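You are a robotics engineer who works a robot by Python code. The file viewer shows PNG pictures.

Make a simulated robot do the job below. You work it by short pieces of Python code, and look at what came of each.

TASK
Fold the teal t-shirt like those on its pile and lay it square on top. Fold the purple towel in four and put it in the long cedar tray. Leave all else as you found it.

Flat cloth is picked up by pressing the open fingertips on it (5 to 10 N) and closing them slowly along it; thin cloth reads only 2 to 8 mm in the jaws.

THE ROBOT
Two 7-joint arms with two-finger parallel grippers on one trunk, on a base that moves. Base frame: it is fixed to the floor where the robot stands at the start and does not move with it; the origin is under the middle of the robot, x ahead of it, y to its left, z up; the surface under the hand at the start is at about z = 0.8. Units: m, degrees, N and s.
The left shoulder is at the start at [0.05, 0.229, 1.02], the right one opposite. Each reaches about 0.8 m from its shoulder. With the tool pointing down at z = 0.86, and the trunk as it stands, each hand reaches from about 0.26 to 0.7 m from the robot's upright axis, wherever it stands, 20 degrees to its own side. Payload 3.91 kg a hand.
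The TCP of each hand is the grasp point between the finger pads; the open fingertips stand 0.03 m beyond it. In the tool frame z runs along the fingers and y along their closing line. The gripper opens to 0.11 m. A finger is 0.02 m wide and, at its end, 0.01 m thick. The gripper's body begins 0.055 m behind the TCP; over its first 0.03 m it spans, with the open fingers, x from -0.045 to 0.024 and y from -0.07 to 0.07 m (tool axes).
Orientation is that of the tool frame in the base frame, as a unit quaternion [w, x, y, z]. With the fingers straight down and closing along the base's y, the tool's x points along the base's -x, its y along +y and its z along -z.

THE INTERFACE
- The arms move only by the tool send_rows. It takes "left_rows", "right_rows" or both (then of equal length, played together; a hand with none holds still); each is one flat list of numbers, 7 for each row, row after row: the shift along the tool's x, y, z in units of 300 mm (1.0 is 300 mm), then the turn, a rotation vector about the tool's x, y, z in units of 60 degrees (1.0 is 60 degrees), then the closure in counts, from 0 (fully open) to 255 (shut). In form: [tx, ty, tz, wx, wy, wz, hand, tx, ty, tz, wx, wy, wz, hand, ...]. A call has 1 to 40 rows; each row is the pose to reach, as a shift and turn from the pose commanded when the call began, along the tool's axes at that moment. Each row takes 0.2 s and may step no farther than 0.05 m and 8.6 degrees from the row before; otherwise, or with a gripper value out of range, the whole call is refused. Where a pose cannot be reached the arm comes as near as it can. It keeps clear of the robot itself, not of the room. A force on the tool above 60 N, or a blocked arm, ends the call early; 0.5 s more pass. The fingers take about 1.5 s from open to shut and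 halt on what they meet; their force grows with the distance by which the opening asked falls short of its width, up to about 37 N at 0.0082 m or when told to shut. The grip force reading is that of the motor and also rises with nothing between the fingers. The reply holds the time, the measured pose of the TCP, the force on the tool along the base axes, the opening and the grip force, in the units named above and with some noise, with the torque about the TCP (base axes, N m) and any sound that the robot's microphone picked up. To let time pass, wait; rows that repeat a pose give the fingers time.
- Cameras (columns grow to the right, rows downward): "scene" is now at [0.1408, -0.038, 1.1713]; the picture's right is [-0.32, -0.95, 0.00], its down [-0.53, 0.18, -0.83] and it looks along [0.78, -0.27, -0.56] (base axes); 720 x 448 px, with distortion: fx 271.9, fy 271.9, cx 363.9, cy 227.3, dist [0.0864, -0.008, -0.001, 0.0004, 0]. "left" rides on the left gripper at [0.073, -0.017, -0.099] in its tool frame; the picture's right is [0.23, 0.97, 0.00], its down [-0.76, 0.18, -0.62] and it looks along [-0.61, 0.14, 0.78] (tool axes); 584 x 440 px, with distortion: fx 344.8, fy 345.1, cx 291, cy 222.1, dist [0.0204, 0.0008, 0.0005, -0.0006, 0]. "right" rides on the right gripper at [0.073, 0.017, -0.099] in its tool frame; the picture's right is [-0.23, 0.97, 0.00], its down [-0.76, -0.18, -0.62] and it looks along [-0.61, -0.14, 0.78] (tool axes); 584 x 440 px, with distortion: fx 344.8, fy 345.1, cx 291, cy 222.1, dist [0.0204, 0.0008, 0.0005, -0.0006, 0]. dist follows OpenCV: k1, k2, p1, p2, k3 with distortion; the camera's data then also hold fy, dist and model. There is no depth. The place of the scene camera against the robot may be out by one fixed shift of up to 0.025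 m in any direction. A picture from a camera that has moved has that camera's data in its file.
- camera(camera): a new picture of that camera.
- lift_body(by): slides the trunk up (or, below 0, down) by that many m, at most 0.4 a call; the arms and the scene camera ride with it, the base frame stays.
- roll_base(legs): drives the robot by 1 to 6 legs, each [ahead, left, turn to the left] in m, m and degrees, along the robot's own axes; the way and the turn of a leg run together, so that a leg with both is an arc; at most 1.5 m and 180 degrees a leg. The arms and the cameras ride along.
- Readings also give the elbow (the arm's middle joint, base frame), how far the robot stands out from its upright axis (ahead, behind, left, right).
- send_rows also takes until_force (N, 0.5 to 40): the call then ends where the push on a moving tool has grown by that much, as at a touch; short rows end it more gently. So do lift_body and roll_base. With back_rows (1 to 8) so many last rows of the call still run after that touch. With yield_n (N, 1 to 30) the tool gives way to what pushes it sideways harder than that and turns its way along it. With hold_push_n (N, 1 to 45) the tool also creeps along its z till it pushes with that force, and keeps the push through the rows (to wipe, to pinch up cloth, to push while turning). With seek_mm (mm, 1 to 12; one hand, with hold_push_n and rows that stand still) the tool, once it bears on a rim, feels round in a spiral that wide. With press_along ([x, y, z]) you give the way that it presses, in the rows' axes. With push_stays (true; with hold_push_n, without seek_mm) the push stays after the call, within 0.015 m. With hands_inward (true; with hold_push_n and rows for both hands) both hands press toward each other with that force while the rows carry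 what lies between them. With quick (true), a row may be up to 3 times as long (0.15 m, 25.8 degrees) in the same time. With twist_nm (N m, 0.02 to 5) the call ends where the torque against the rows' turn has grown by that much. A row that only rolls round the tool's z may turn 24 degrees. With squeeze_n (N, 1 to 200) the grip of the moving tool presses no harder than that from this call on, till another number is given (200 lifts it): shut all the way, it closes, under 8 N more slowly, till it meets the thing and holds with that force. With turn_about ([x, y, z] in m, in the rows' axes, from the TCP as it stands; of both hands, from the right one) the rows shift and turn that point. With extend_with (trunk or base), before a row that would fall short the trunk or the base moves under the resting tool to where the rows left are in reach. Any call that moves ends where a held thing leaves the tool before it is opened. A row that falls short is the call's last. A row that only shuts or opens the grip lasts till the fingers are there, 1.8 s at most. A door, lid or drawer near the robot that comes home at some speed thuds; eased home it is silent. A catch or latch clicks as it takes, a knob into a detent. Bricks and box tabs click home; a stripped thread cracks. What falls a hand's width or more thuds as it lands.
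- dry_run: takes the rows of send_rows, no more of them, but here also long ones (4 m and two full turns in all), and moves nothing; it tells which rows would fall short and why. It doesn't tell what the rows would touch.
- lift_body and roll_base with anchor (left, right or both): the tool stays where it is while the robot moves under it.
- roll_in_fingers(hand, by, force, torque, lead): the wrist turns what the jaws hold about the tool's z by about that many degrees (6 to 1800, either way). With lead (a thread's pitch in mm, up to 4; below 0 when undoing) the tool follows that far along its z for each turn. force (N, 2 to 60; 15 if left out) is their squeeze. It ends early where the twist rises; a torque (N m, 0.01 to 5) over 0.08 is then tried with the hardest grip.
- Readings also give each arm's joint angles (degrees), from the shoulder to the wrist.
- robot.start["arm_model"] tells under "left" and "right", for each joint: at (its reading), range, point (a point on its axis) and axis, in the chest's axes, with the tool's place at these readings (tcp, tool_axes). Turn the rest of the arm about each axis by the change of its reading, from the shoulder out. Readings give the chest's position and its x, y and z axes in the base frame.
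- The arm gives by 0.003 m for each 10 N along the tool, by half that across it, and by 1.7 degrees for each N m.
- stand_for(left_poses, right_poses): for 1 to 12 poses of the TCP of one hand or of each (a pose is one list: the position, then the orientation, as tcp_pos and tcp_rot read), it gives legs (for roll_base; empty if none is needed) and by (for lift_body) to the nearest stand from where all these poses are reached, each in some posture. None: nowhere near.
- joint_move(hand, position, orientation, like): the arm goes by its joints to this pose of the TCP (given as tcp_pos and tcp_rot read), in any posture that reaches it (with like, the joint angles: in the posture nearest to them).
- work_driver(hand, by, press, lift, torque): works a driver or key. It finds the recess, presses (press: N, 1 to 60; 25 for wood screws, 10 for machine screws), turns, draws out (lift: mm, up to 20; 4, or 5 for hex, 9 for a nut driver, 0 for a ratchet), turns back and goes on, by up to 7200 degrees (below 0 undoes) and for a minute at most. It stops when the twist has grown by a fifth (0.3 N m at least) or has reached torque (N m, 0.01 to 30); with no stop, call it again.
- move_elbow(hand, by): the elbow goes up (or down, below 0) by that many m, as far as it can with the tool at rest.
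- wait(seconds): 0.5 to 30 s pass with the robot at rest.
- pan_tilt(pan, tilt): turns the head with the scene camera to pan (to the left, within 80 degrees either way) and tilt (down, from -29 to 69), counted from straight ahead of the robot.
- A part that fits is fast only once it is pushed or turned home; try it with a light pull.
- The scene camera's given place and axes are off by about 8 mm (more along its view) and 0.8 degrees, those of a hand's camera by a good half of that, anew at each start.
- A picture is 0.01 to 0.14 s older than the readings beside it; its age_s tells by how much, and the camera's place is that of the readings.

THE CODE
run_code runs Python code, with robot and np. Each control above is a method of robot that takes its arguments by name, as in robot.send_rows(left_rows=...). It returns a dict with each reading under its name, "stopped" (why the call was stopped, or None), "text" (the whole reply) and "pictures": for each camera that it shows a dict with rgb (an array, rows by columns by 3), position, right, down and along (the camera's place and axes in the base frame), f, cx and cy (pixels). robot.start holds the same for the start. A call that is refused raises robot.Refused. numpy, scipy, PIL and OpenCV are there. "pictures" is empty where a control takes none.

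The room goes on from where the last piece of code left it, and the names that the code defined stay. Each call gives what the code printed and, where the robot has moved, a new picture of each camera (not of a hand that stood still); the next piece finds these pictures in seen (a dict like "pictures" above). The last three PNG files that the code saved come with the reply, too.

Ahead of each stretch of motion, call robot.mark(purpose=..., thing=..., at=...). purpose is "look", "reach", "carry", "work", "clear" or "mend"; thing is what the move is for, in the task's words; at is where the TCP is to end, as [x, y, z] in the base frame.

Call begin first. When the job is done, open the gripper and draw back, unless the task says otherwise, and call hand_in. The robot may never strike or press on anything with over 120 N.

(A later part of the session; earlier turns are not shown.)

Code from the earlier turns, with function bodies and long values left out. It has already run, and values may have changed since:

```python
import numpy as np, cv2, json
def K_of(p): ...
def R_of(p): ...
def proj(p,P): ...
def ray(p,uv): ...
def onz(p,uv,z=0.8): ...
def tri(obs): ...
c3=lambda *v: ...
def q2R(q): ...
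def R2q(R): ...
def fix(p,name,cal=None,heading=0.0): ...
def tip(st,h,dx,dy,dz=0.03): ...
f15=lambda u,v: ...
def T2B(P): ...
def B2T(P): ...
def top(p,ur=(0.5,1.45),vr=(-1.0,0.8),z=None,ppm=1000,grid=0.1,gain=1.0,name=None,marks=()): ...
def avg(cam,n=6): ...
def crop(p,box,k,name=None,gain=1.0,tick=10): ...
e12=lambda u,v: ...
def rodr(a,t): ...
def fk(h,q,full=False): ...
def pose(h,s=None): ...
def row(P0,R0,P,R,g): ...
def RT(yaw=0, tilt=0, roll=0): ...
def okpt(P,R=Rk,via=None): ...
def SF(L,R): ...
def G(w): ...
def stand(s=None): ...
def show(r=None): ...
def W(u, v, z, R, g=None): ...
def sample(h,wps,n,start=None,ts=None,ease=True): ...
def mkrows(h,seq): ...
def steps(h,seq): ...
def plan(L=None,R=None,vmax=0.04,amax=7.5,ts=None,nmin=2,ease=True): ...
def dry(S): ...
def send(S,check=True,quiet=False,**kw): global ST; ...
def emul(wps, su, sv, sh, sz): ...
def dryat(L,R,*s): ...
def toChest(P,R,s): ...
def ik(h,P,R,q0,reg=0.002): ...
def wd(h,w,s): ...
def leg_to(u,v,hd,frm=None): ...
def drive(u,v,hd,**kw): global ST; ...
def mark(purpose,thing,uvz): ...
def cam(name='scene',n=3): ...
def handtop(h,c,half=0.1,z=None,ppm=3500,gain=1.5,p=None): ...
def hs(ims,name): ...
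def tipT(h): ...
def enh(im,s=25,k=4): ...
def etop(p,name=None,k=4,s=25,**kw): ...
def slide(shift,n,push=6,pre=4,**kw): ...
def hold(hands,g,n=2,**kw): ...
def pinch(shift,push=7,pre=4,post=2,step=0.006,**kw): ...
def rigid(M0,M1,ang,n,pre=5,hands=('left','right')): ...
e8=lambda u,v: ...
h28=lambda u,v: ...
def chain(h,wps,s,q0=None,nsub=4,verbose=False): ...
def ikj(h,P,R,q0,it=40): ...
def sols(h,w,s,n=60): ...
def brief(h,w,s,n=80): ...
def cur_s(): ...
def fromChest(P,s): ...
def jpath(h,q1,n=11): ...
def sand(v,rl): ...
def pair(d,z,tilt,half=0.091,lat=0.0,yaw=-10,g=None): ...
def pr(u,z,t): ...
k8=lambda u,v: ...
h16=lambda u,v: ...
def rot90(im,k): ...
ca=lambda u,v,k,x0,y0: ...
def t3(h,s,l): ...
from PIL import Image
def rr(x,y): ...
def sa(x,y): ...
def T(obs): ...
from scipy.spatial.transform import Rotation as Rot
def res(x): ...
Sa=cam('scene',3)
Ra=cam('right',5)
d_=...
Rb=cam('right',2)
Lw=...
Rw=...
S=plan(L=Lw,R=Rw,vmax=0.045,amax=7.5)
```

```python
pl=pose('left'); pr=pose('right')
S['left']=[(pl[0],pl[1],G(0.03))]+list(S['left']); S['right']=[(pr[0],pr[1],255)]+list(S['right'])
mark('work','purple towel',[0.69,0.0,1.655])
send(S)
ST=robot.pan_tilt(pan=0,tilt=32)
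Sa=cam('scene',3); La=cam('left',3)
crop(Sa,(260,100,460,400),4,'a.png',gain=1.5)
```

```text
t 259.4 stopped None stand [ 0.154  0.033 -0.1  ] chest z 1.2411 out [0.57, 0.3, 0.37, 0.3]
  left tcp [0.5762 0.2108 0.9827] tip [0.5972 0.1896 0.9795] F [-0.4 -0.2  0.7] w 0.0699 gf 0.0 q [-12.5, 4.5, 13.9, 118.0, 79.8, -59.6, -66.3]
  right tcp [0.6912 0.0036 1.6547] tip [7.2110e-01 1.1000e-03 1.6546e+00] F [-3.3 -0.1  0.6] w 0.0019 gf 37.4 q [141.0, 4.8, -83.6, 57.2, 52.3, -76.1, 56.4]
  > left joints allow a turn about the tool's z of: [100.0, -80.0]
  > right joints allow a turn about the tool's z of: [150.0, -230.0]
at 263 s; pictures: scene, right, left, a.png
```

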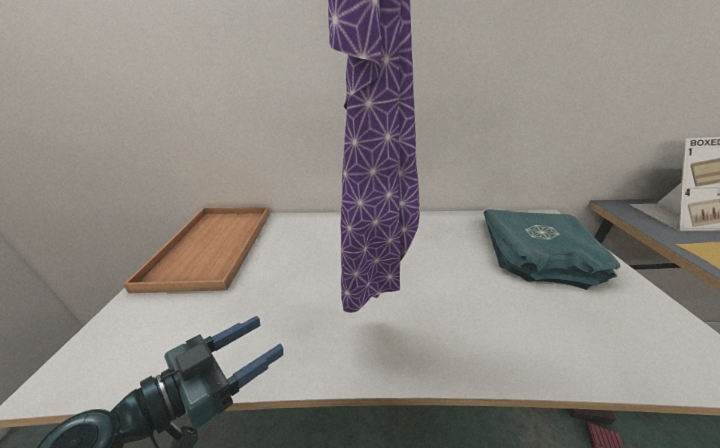

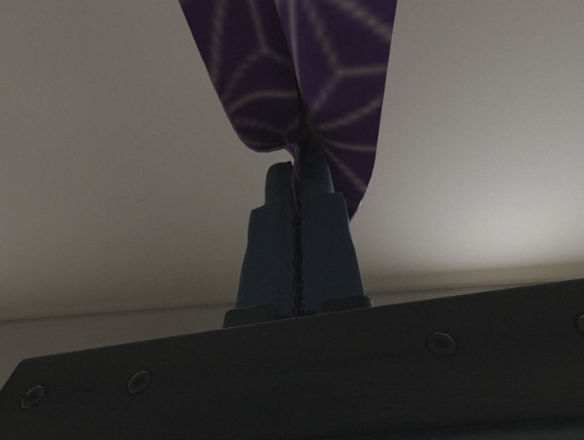

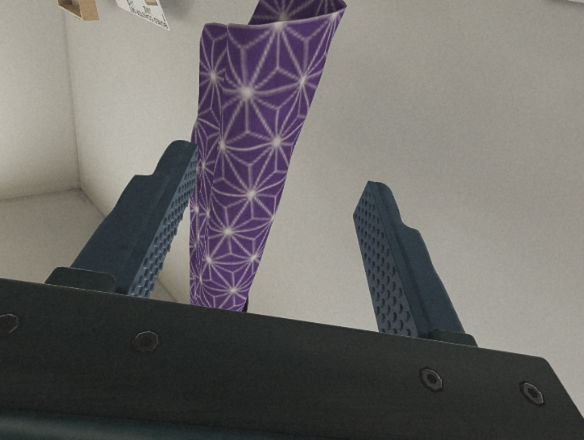

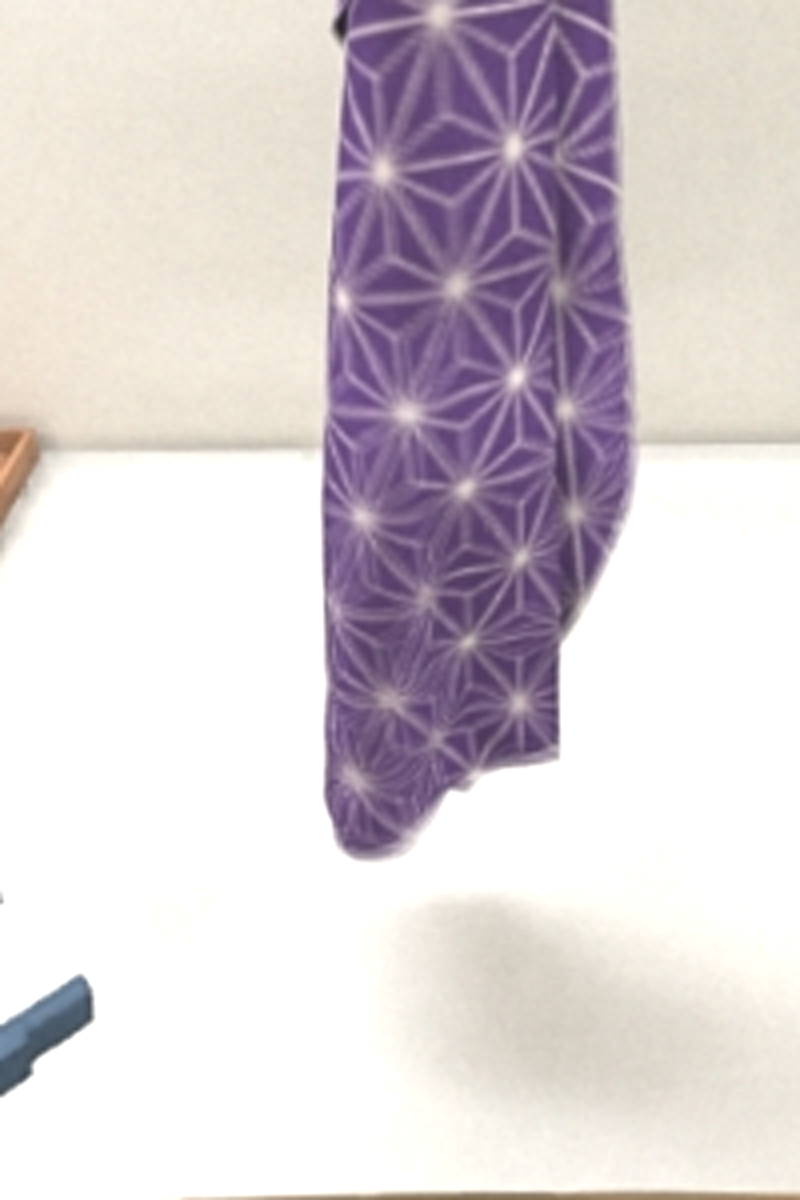

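```python
Sa=cam('scene',5); La=cam('left',5)
crop(Sa,(330,220,430,320),10,'a.png',gain=1.5)
crop(La,(180,0,360,180),6,'b.png',gain=1.4)
crop(Sa,(310,0,430,130),8,'c.png',gain=1.5)
```

```text
at 263 s; pictures: a.png, b.png, c.png
```

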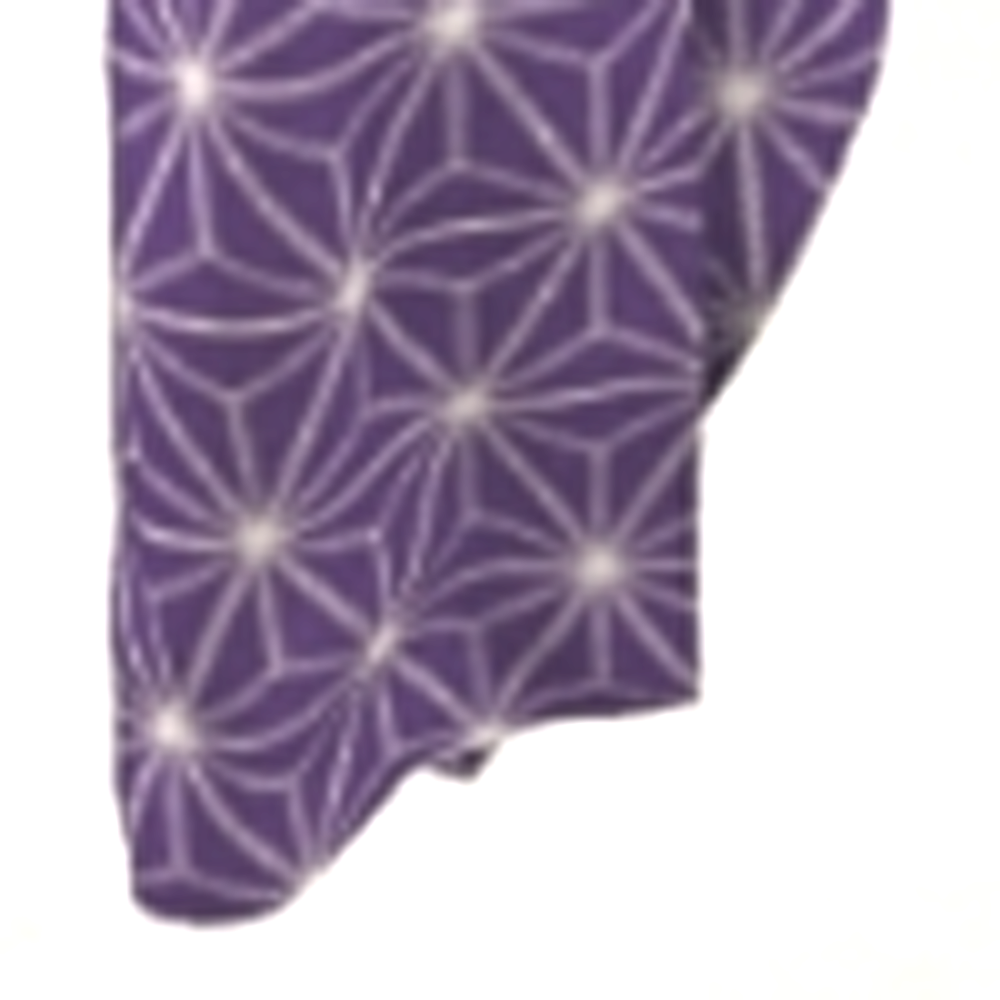

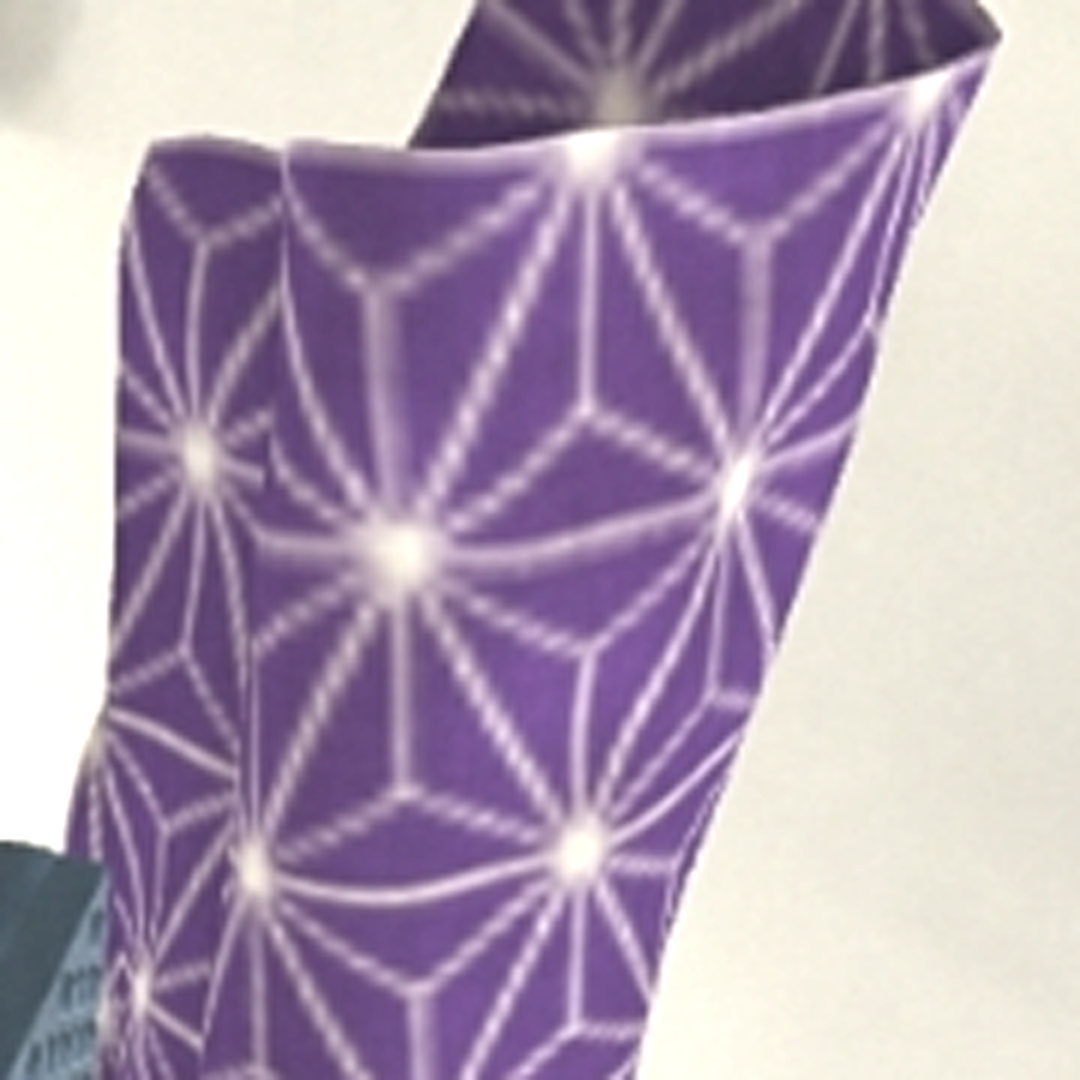

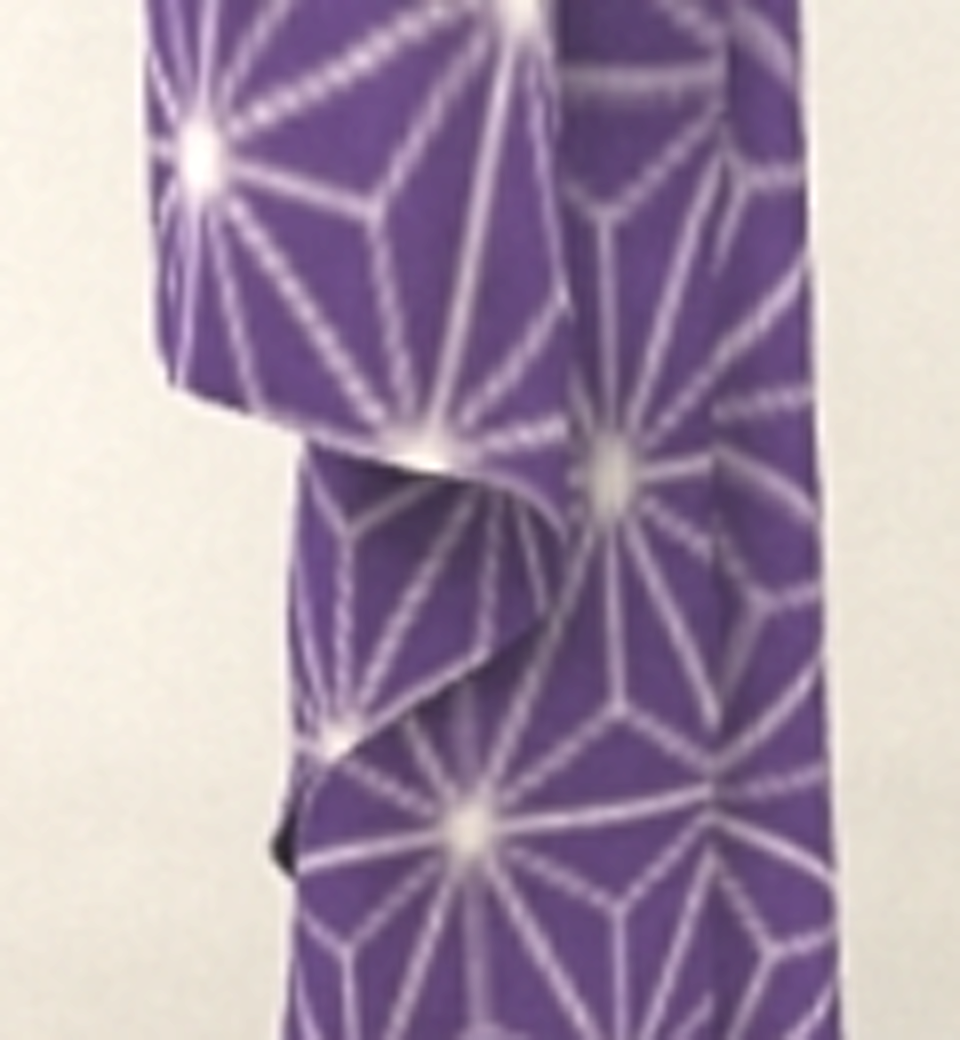

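```python
sa=lambda x,y:(330+x/10-.5,220+y/10-.5); la=lambda x,y:(180+x/6-.5,y/6-.5)
for nm,a,b in [('C4',(698,698),(150,150)),('star c',(600,565),(150,430)),('star2',(385,645),(200,455)),('star3',(172,725),(400,555)),('star4',(258,540),(255,875)),('edge star',(485,738),(150,150))]:
    print(nm,T([(Sa,sa(*a)),(La,la(*b))]))
o_=B2T(Sa['position'])
def ray(p,uv):
    P_=B2T(np.array(onz(p,uv,0.5)).ravel()); o=B2T(p['position']); d=P_-o; return o,d/np.linalg.norm(d)
def onu(p,uv,u):
    for z in (0.5,2.5):
        P_=B2T(np.array(onz(p,uv,z)).ravel()); o=B2T(p['position']); d=P_-o
        if np.all(np.isfinite(d)): break
    return (o+d*(u-o[0])/d[0]).round(3)
for u in (0.64,0.66,0.68,0.70,0.72):
    print(u,'C2',onu(Sa,(331,48),u),'star',onu(Sa,(310+430/8,460/8),u),onu(Sa,(310+515/8,0),u),onu(Sa,(310+200/8,160/8),u),'C4',onu(Sa,(399.3,289.3),u))
```

```text
C4 (array([ 0.72 , -0.051,  0.952]), [0.0011, 0.0011])
star c (array([ 0.714, -0.03 ,  0.993]), [0.0034, 0.0034])
star2 (array([0.694, 0.014, 0.987]), [0.0061, 0.0061])
star3 (array([0.685, 0.062, 0.982]), [0.0002, 0.0002])
star4 (array([0.683, 0.043, 1.034]), [0.0003, 0.0003])
edge star (array([ 0.698, -0.008,  0.953]), [0.0075, 0.0075])
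Traceback (most recent call last):
  File "code2", line 21, in onz
    d=ray(p,uv); t=(z-p['position'][2])/d[:,2]
  File "code98", line 6, in ray
    P_=B2T(np.array(onz(p,uv,0.5)).ravel()); o=B2T(p['position']); d=P_-o; return o,d/np.linalg.norm(d)
                    ~~~^^^^^^^^^^
  File "code2", line 21, in onz
    d=ray(p,uv); t=(z-p['position'][2])/d[:,2]
  File "code98", line 6, in ray
    P_=B2T(np.array(onz(p,uv,0.5)).ravel()); o=B2T(p['position']); d=P_-o; return o,d/np.linalg.norm(d)
                    ~~~^^^^^^^^^^
RecursionError: maximum recursion depth exceeded
at 263 s; pictures: none, as the robot has not moved
```

```python
import cv2
print({k:(v if k!='rgb' else 0) for k,v in Sa.items()})
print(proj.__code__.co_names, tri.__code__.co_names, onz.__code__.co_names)
def ray(p,uv):
    uv=np.array(uv,float).reshape(-1,1,2)
    K_=np.array([[p['f'],0,p['cx']],[0,p.get('fy',p['f']),p['cy']],[0,0,1.]])
    n=cv2.undistortPoints(uv,K_,np.array(p['dist'],float)).reshape(-1,2)
    d=n[:,:1]*np.array(p['right'])+n[:,1:]*np.array(p['down'])+np.array(p['along'])
    return d/np.linalg.norm(d,axis=1,keepdims=True)
print(proj(Sa,onz(Sa,(100,400),0.8)), T([(Sa,sa(698,698)),(La,la(150,150))]))
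def onu(p,uv,u):
    o=B2T(np.array(p['position'])); d=B2T(ray(p,uv)[0])
    return (o+d*(u-o[0])/d[0]).round(3)
for u in (0.64,0.66,0.68,0.70,0.72):
    print(u,'C2',onu(Sa,(331,48),u),'star',onu(Sa,(310+430/8,460/8),u),onu(Sa,(310+515/8,0),u),onu(Sa,(310+200/8,160/8),u))
```

```text
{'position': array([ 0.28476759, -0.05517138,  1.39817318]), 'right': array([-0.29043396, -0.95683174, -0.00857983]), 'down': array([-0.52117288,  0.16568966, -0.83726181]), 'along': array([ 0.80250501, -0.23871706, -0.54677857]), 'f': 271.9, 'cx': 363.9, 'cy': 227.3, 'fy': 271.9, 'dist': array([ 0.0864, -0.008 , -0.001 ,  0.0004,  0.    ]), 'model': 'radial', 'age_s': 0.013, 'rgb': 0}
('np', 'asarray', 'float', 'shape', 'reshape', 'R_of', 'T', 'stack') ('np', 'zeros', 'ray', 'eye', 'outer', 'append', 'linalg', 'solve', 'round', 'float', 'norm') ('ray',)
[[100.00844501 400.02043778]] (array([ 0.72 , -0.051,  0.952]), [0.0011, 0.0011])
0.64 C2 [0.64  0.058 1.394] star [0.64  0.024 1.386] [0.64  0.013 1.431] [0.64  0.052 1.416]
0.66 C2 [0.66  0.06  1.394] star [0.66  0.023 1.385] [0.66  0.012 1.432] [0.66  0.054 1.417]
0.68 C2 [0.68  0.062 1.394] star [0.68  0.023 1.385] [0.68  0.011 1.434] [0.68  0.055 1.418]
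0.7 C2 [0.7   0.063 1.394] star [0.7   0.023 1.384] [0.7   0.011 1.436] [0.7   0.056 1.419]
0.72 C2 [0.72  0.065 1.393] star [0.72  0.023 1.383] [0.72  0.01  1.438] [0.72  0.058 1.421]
at 263 s; pictures: none, as the robot has not moved
```

```python
S=plan(L=[W(0.565,0.135,1.30,RT(-68,88,0),G(0.05))],R=[W(0.665,0.0,1.615,RT(80,90,0),255)],vmax=0.035,amax=5.5)
print(len(S['left']))
mark('reach','purple towel',[0.554,0.163,1.30])
send(S)
ST=robot.pan_tilt(pan=0,tilt=22)
Sa=cam('scene',3); La=cam('left',4)
crop(Sa,(260,20,460,260),4,'a.png',gain=1.5)
crop(La,(170,0,400,260),4,'b.png',gain=1.6)
```

```text
25
t 268.1 stopped None stand [ 0.154  0.033 -0.1  ] chest z 1.2407 out [0.55, 0.3, 0.4, 0.38]
  left tcp [0.553  0.1628 1.3012] tip [0.5645 0.1351 1.3001] F [-0.2 -0.3  0.6] w 0.0508 gf 0.0 q [37.3, 20.4, 7.4, 129.6, 87.7, -80.4, -9.3]
  right tcp [ 0.6598 -0.03    1.6147] tip [ 6.6510e-01 -5.0000e-04  1.6146e+00] F [-2.3 -1.3 -2.4] w 0.0019 gf 37.1 q [112.1, 19.1, -39.7, 52.3, 121.2, -69.5, -25.7]
  > left joints allow a turn about the tool's z of: [160.0, -180.0]
  > right joints allow a turn about the tool's z of: [210.0, -150.0]
at 270 s; pictures: scene, right, left, a.png, b.png
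```

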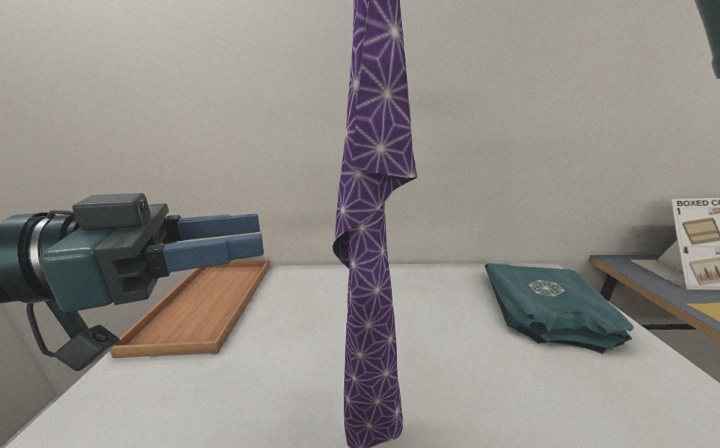

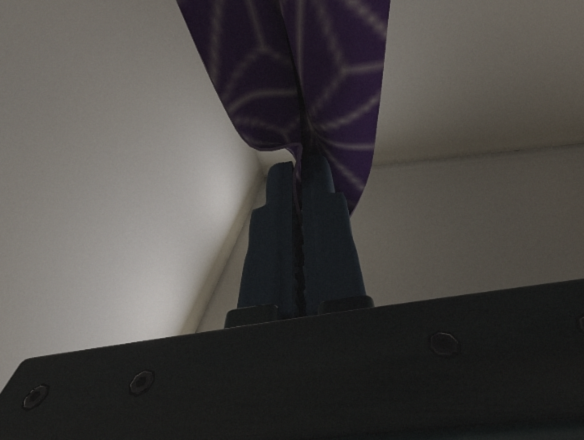

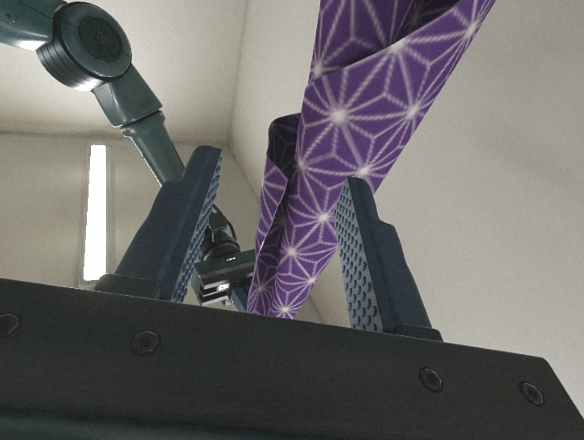

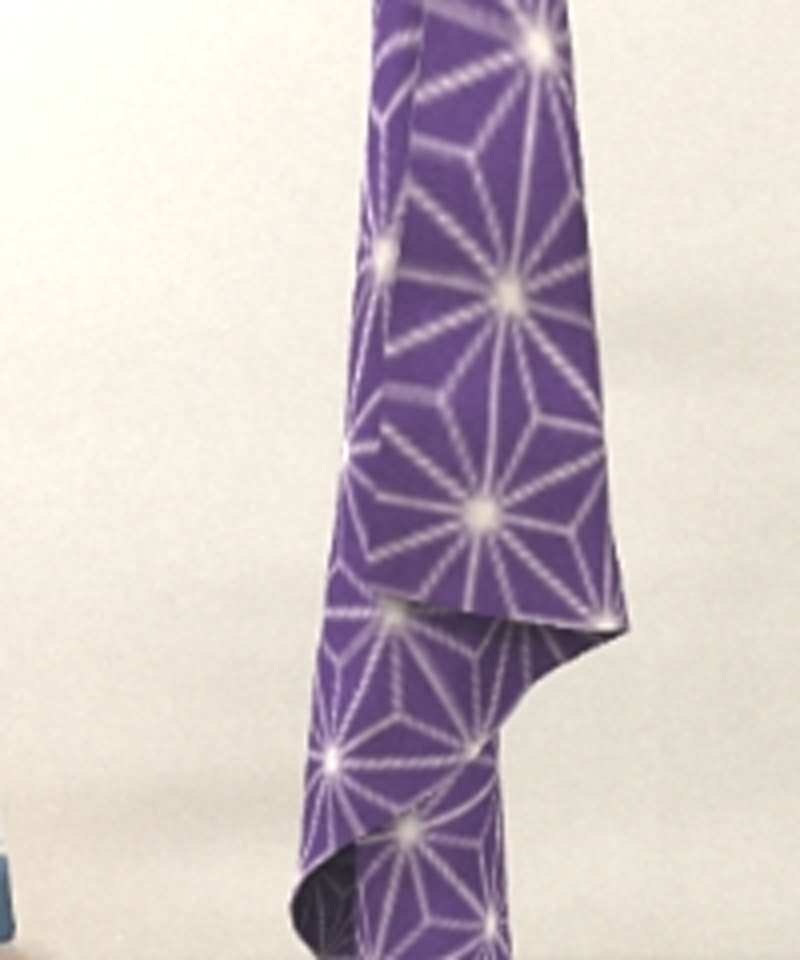

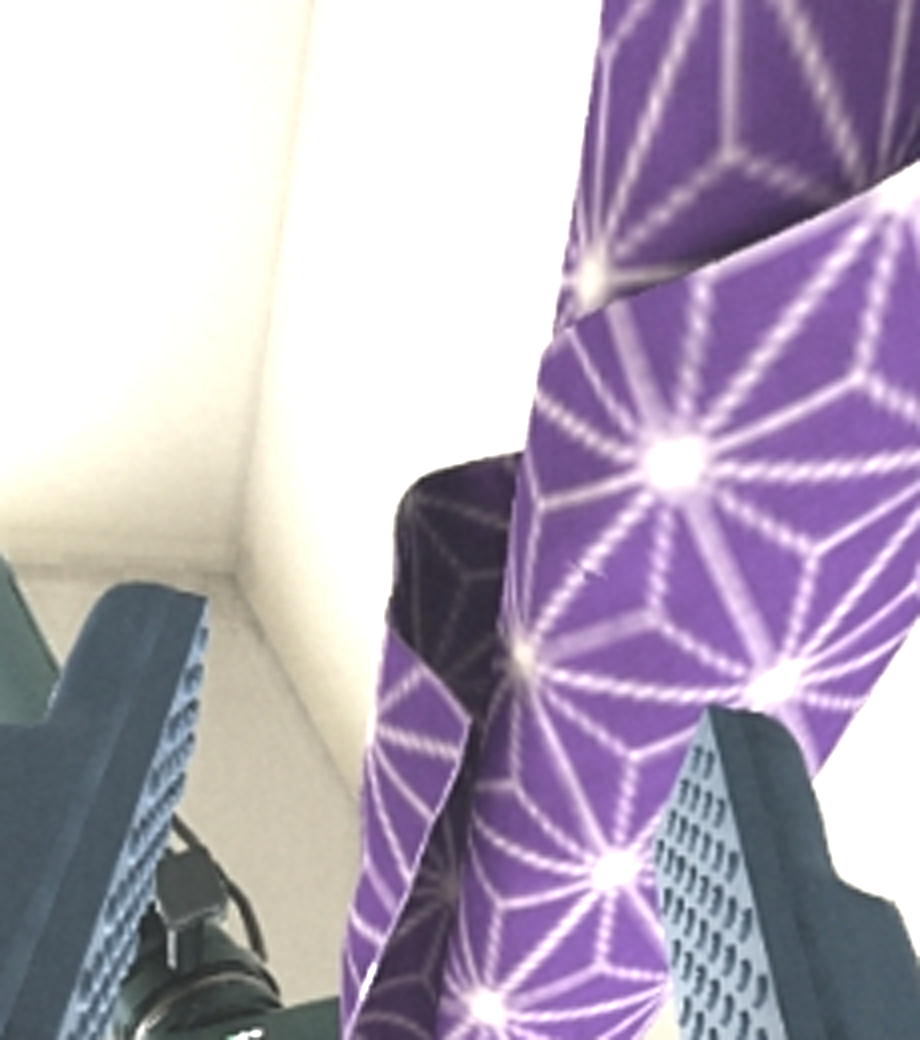

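```python
sa=lambda x,y:(260+x/4-.5,20+y/4-.5); la=lambda x,y:(170+x/4-.5,y/4-.5)
for nm,a,b in [('C2',(365,592),(470,718)),('flap star',(483,516),(365,735)),('fold',(625,628),(405,495)),('tube s1',(393,612),(520,660)),('tube s2',(330,760),(675,463)),('tube s3',(345,450),(610,870)),('tube s4',(385,258),(487,1003)),('in',(408,830),(590,280))]:
    print(nm,T([(Sa,sa(*a)),(La,la(*b))]))
```

```text
C2 (array([0.62 , 0.041, 1.357]), [0.0005, 0.0005])
flap star (array([0.613, 0.007, 1.38 ]), [0.0018, 0.0018])
fold (array([ 0.632, -0.039,  1.344]), [0.002, 0.002])
tube s1 (array([0.632, 0.033, 1.348]), [0.0005, 0.0005])
tube s2 (array([0.638, 0.055, 1.298]), [0.0007, 0.0007])
tube s3 (array([0.659, 0.047, 1.393]), [0.0002, 0.0002])
tube s4 (array([0.648, 0.033, 1.443]), [0.0005, 0.0005])
in (array([0.627, 0.029, 1.278]), [0.0011, 0.0011])
at 270 s; pictures: none, as the robot has not moved
```

```python
S=plan(L=[W(0.610,0.10,1.362,RT(-92,88,0),G(0.038)),W(0.616,0.056,1.376,RT(-98,90,0),G(0.036))],vmax=0.03,amax=6)
mark('reach','purple towel',[0.614,0.04,1.376])
send(S)
Sa=cam('scene',3); La=cam('left',4)
crop(Sa,(280,80,440,240),5,'a.png',gain=1.5)
crop(La,(190,40,400,300),4,'b.png',gain=1.6)
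```

```text
t 271.9 stopped None stand [ 0.154  0.033 -0.1  ] chest z 1.2407 out [0.55, 0.3, 0.32, 0.38]
  left tcp [0.6195 0.0858 1.3764] tip [0.6152 0.0561 1.3765] F [-0.1 -0.3  0.4] w 0.0377 gf 0.1 q [63.7, 7.6, -5.6, 88.7, 105.3, -88.6, -29.1]
  right tcp [ 0.6598 -0.03    1.6148] tip [ 6.6510e-01 -5.0000e-04  1.6147e+00] F [-2.2 -1.3 -2.5] w 0.0019 gf 37.0 q [112.1, 19.1, -39.7, 52.3, 121.1, -69.5, -25.7]
  > left joints allow a turn about the tool's z of: [140.0, -230.0]
at 272 s; pictures: scene, left, a.png, b.png
```

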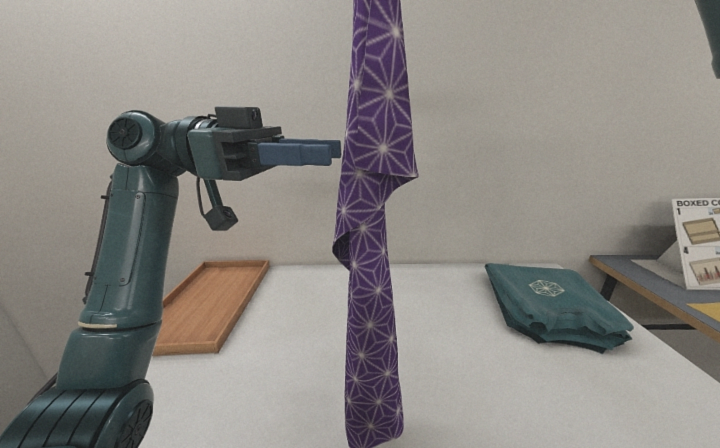

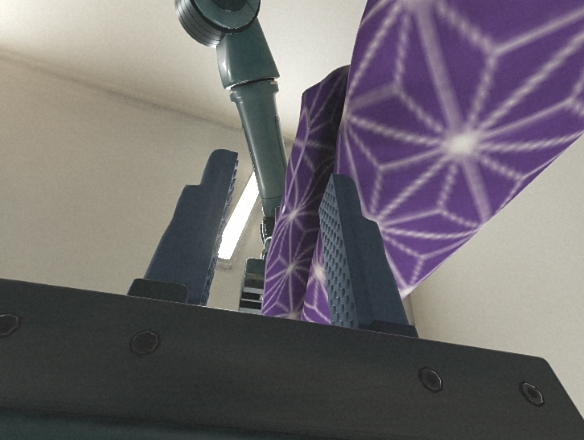

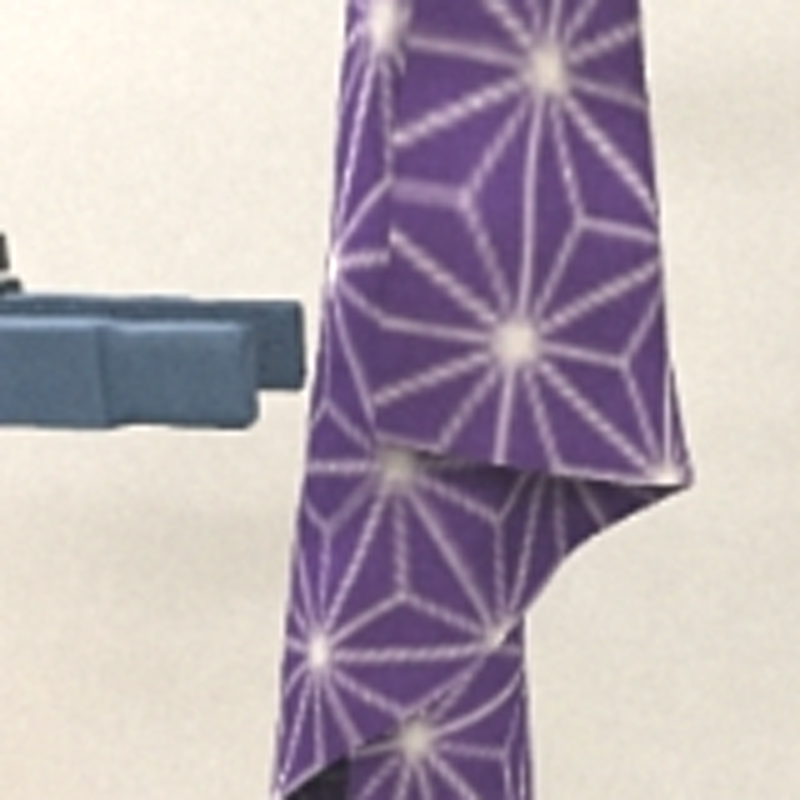

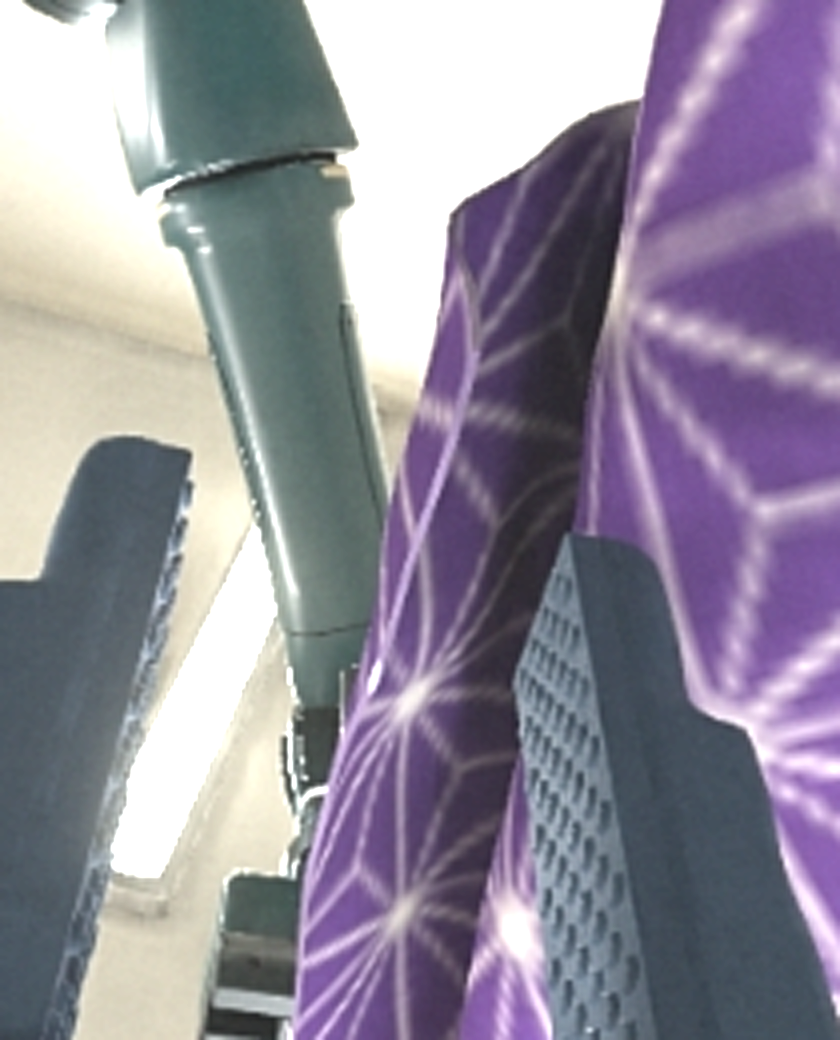

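```python
print(T([(Sa,(280+372/5-.5,80+445/5-.5)),(La,(190+477/4-.5,40+352/4-.5))]))
S=plan(L=[W(0.609,0.044,1.375,RT(-98,90,0),G(0.036)),W(0.603,0.010,1.374,RT(-99,90,0),G(0.036))],vmax=0.012,amax=6)
send(S)
Sa=cam('scene',3); La=cam('left',4)
crop(Sa,(280,80,440,240),5,'a.png',gain=1.5)
crop(La,(190,40,400,300),4,'b.png',gain=1.6)
```

```text
(array([0.62 , 0.037, 1.357]), [0.0016, 0.0016])
t 273.7 stopped None stand [ 0.154  0.033 -0.1  ] chest z 1.2407 out [0.55, 0.3, 0.3, 0.39]
  left tcp [0.6084 0.0398 1.3741] tip [0.6038 0.0101 1.3742] F [-0.  -0.6  0.5] w 0.0377 gf 0.1 q [62.9, 3.7, -9.5, 91.3, 101.5, -84.3, -27.4]
  right tcp [ 0.6598 -0.03    1.6148] tip [ 6.6510e-01 -5.0000e-04  1.6147e+00] F [-2.2 -1.2 -2.5] w 0.0019 gf 37.0 q [112.1, 19.1, -39.7, 52.3, 121.1, -69.5, -25.7]
  > left joints allow a turn about the tool's z of: [140.0, -230.0]
at 276 s; pictures: scene, left, a.png, b.png
```

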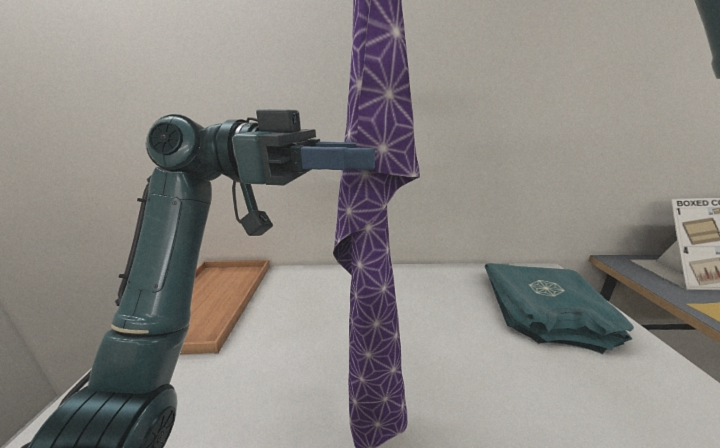

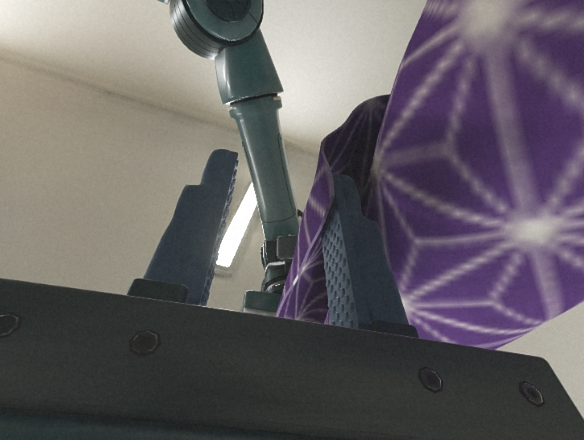

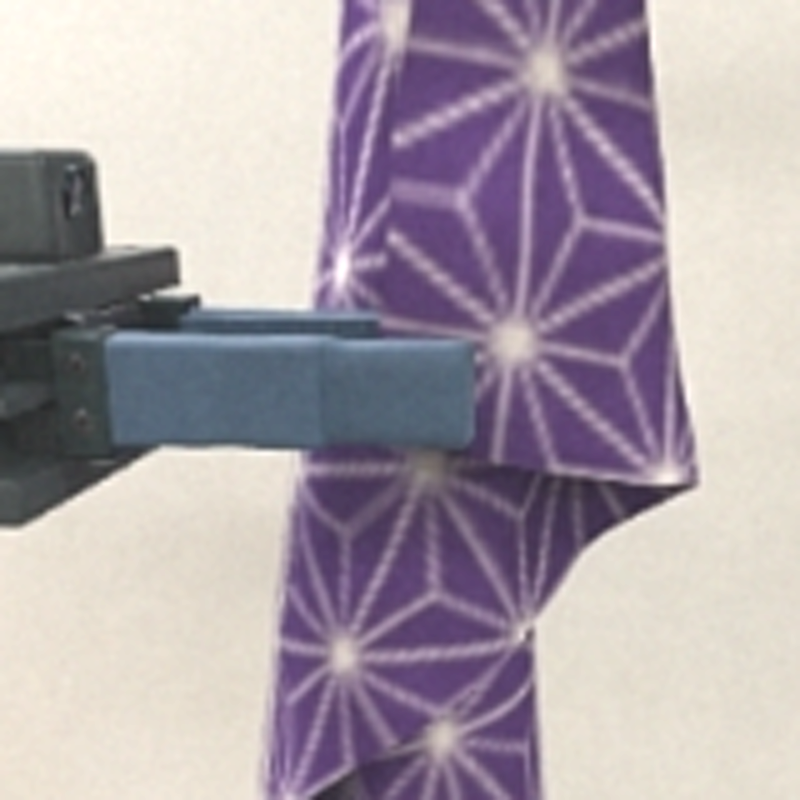

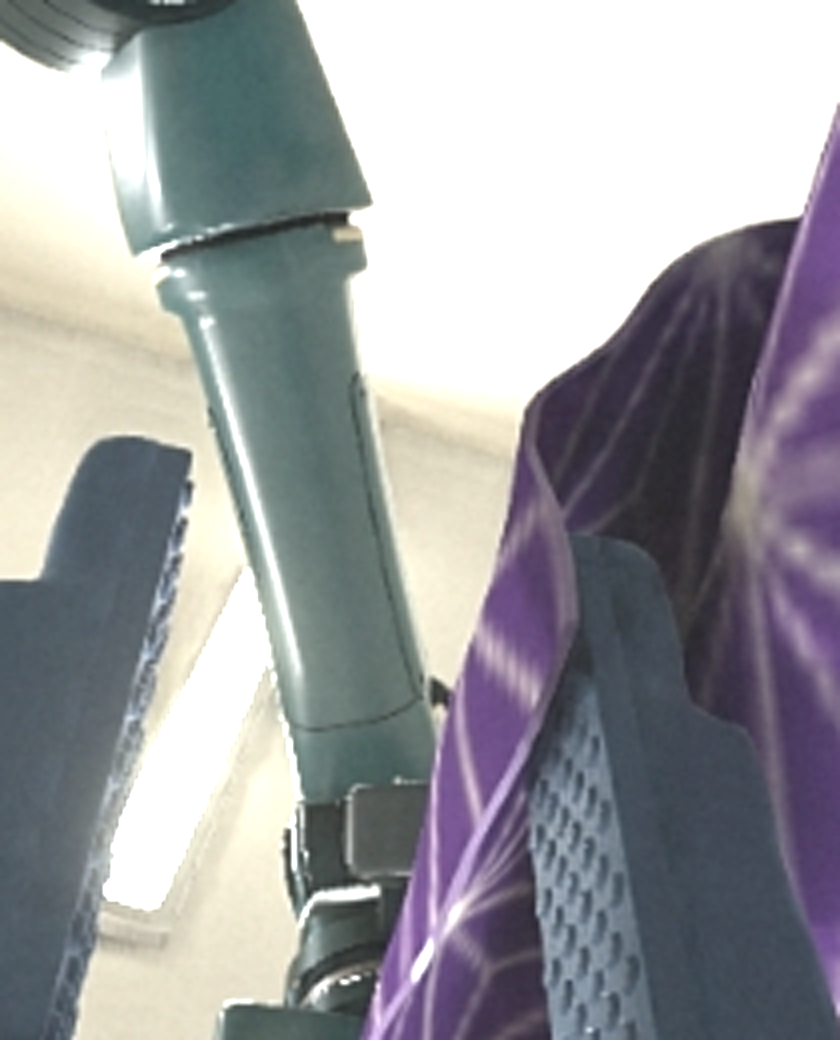

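```python
S=plan(L=[W(0.606,0.005,1.373,RT(-99,90,0),255)],nmin=2)
send(S,quiet=True)
hold(['left'],255,1,squeeze_n=34)
def RS(h,tilt,yaw=0,inp=None):
    if inp is None: inp={'left':8,'right':36}[h]
    return RT(yaw,tilt,90 if h=='left' else -90)@Rot.from_euler('y',-inp,degrees=True).as_matrix()
for u,z,tl in ((0.54,1.48,85),(0.56,1.48,75),(0.60,1.50,80)):
    S=plan(L=[W(u,0.163,z,RS('left',tl),255)],R=[W(u,-0.103,z,RS('right',tl),255)],vmax=0.03,amax=6.5)
    print(u,z,tl,len(S['left']),dry(S))
```

```text
t 277.1 stopped None stand [ 0.154  0.033 -0.1  ] chest z 1.2407 out [0.55, 0.3, 0.3, 0.38]
  left tcp [0.611  0.0351 1.373 ] tip [0.6062 0.0055 1.3731] F [-0.2 -0.5  0.5] w 0.0019 gf 37.2 q [63.1, 3.1, -9.9, 90.2, 101.5, -84.3, -28.3]
  right tcp [ 0.6598 -0.03    1.6147] tip [ 6.6510e-01 -5.0000e-04  1.6146e+00] F [-2.2 -1.3 -2.5] w 0.0019 gf 37.6 q [112.1, 19.1, -39.7, 52.3, 121.1, -69.5, -25.7]
  > left joints allow a turn about the tool's z of: [140.0, -230.0]
0.54 1.48 85 29 every row is in reach
0.56 1.48 75 28 every row is in reach
0.6 1.5 80 29 every row is in reach
at 278 s; pictures: scene, left
```

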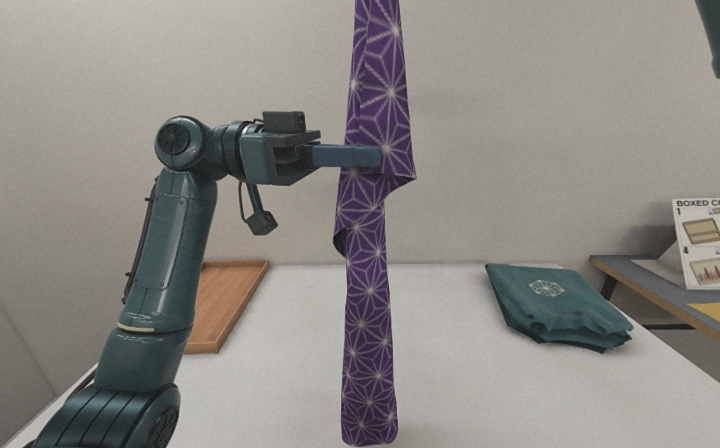

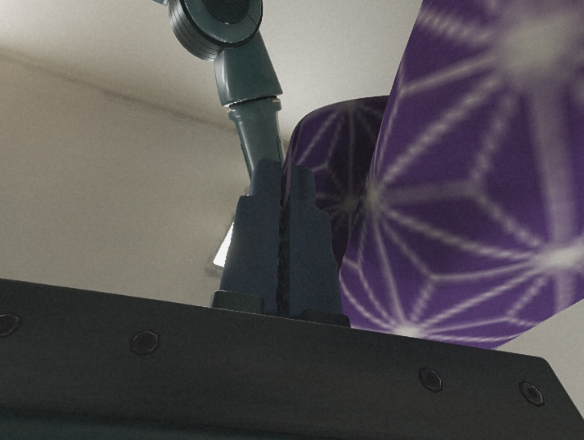

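```python
S=plan(L=[W(0.53,0.163,1.465,RS('left',80),255)],R=[W(0.53,-0.103,1.465,RS('right',80),255)],vmax=0.03,amax=7)
mark('work','purple towel',[0.50,0.167,1.47])
send(S)
Sa=cam('scene',3)
Image.fromarray(np.clip(Sa['rgb']*1.3,0,255).astype(np.uint8)).resize((1080,672),Image.LANCZOS).save('a.png')
```

```text
t 283.4 stopped None stand [ 0.154  0.033 -0.1  ] chest z 1.2413 out [0.38, 0.3, 0.5, 0.57]
  left tcp [0.5007 0.1662 1.4709] tip [0.5299 0.162  1.4656] F [-0.8  0.2  0.3] w 0.0019 gf 36.9 q [125.2, 43.0, -54.9, 130.1, 68.6, -102.4, -16.8]
  right tcp [ 0.5062 -0.1198  1.4695] tip [ 0.53   -0.1022  1.4652] F [-2.7 -0.8 -0.4] w 0.0019 gf 37.0 q [110.6, 62.4, -45.5, 129.0, 86.2, -67.0, -38.1]
  > left joints allow a turn about the tool's z of: [160.0, -190.0]
  > right joints allow a turn about the tool's z of: [210.0, -130.0]
at 286 s; pictures: scene, right, left, a.png
```

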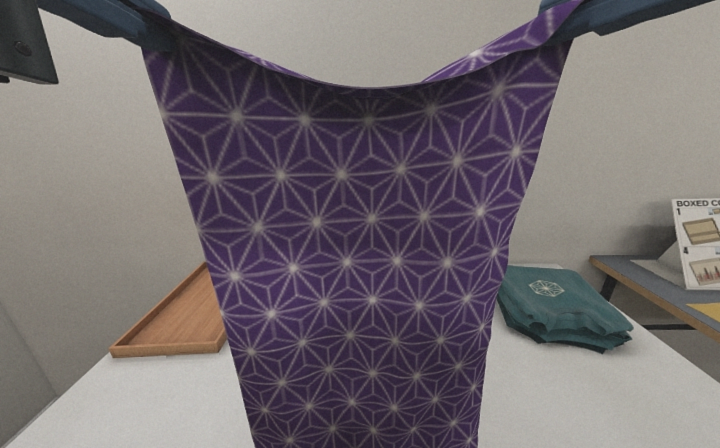

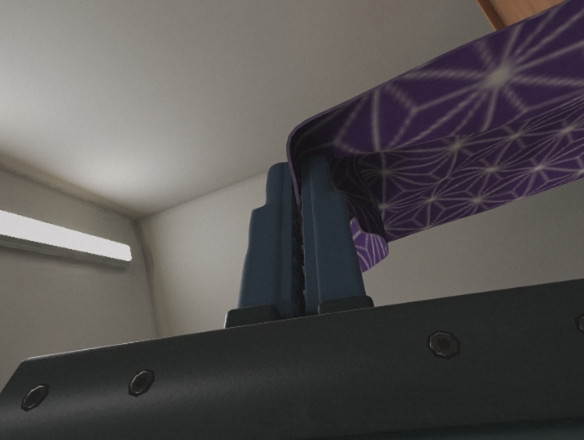

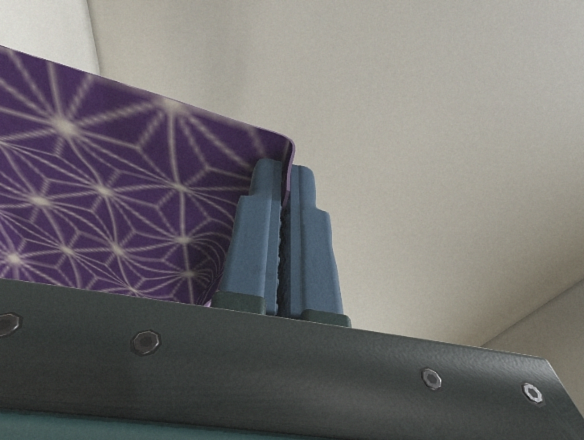

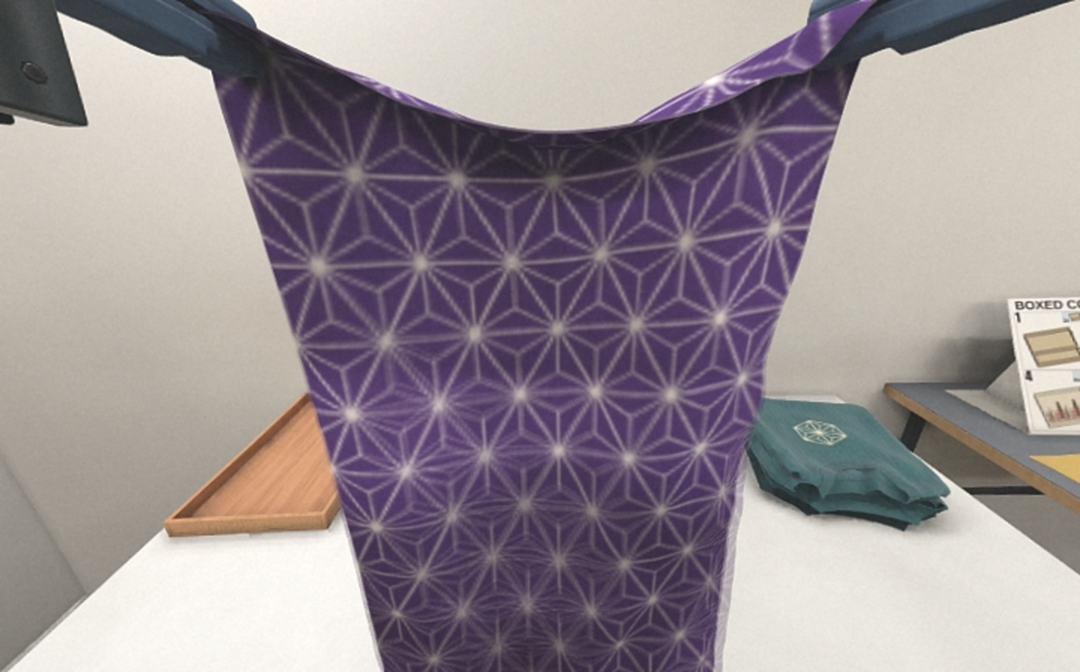

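```python
ST=robot.pan_tilt(pan=0,tilt=45)
vl,vr=0.171,-0.111
path=[(0.585,1.445,80,36),(0.68,1.425,80,34),(0.83,1.275,82,31),(0.985,1.11,84,28)]
S=plan(L=[W(u,vl,z,RS('left',tl),255) for u,z,tl,ip in path],R=[W(u,vr,z,RS('right',tl,inp=ip),255) for u,z,tl,ip in path],vmax=0.026)
print(len(S['left']))
mark('work','purple towel',[0.955,0.175,1.113])
send(S)
Sa=cam('scene',4)
top(Sa,ur=(0.5,1.1),vr=(-0.3,0.35),ppm=1400,grid=0.05,name='a.png',gain=1.2)
```

```text
40
t 296.6 stopped None stand [ 0.154  0.033 -0.1  ] chest z 1.242 out [0.84, 0.3, 0.36, 0.36]
  left tcp [0.9553 0.1747 1.1123] tip [0.9848 0.1705 1.1091] F [-0.9  0.1  0.6] w 0.0019 gf 37.2 q [72.7, 15.5, -73.1, 45.4, -11.1, -19.9, -6.6]
  right tcp [ 0.958  -0.1253  1.1122] tip [ 0.9843 -0.1112  1.1094] F [-2.9 -0.5  0.3] w 0.0019 gf 37.0 q [87.1, 15.0, -120.9, 31.6, 65.9, 19.6, -39.7]
  > left joints allow a turn about the tool's z of: [240.0, -270.0]
  > right joints allow a turn about the tool's z of: [210.0, -180.0]
at 297 s; pictures: scene, right, left, a.png
```

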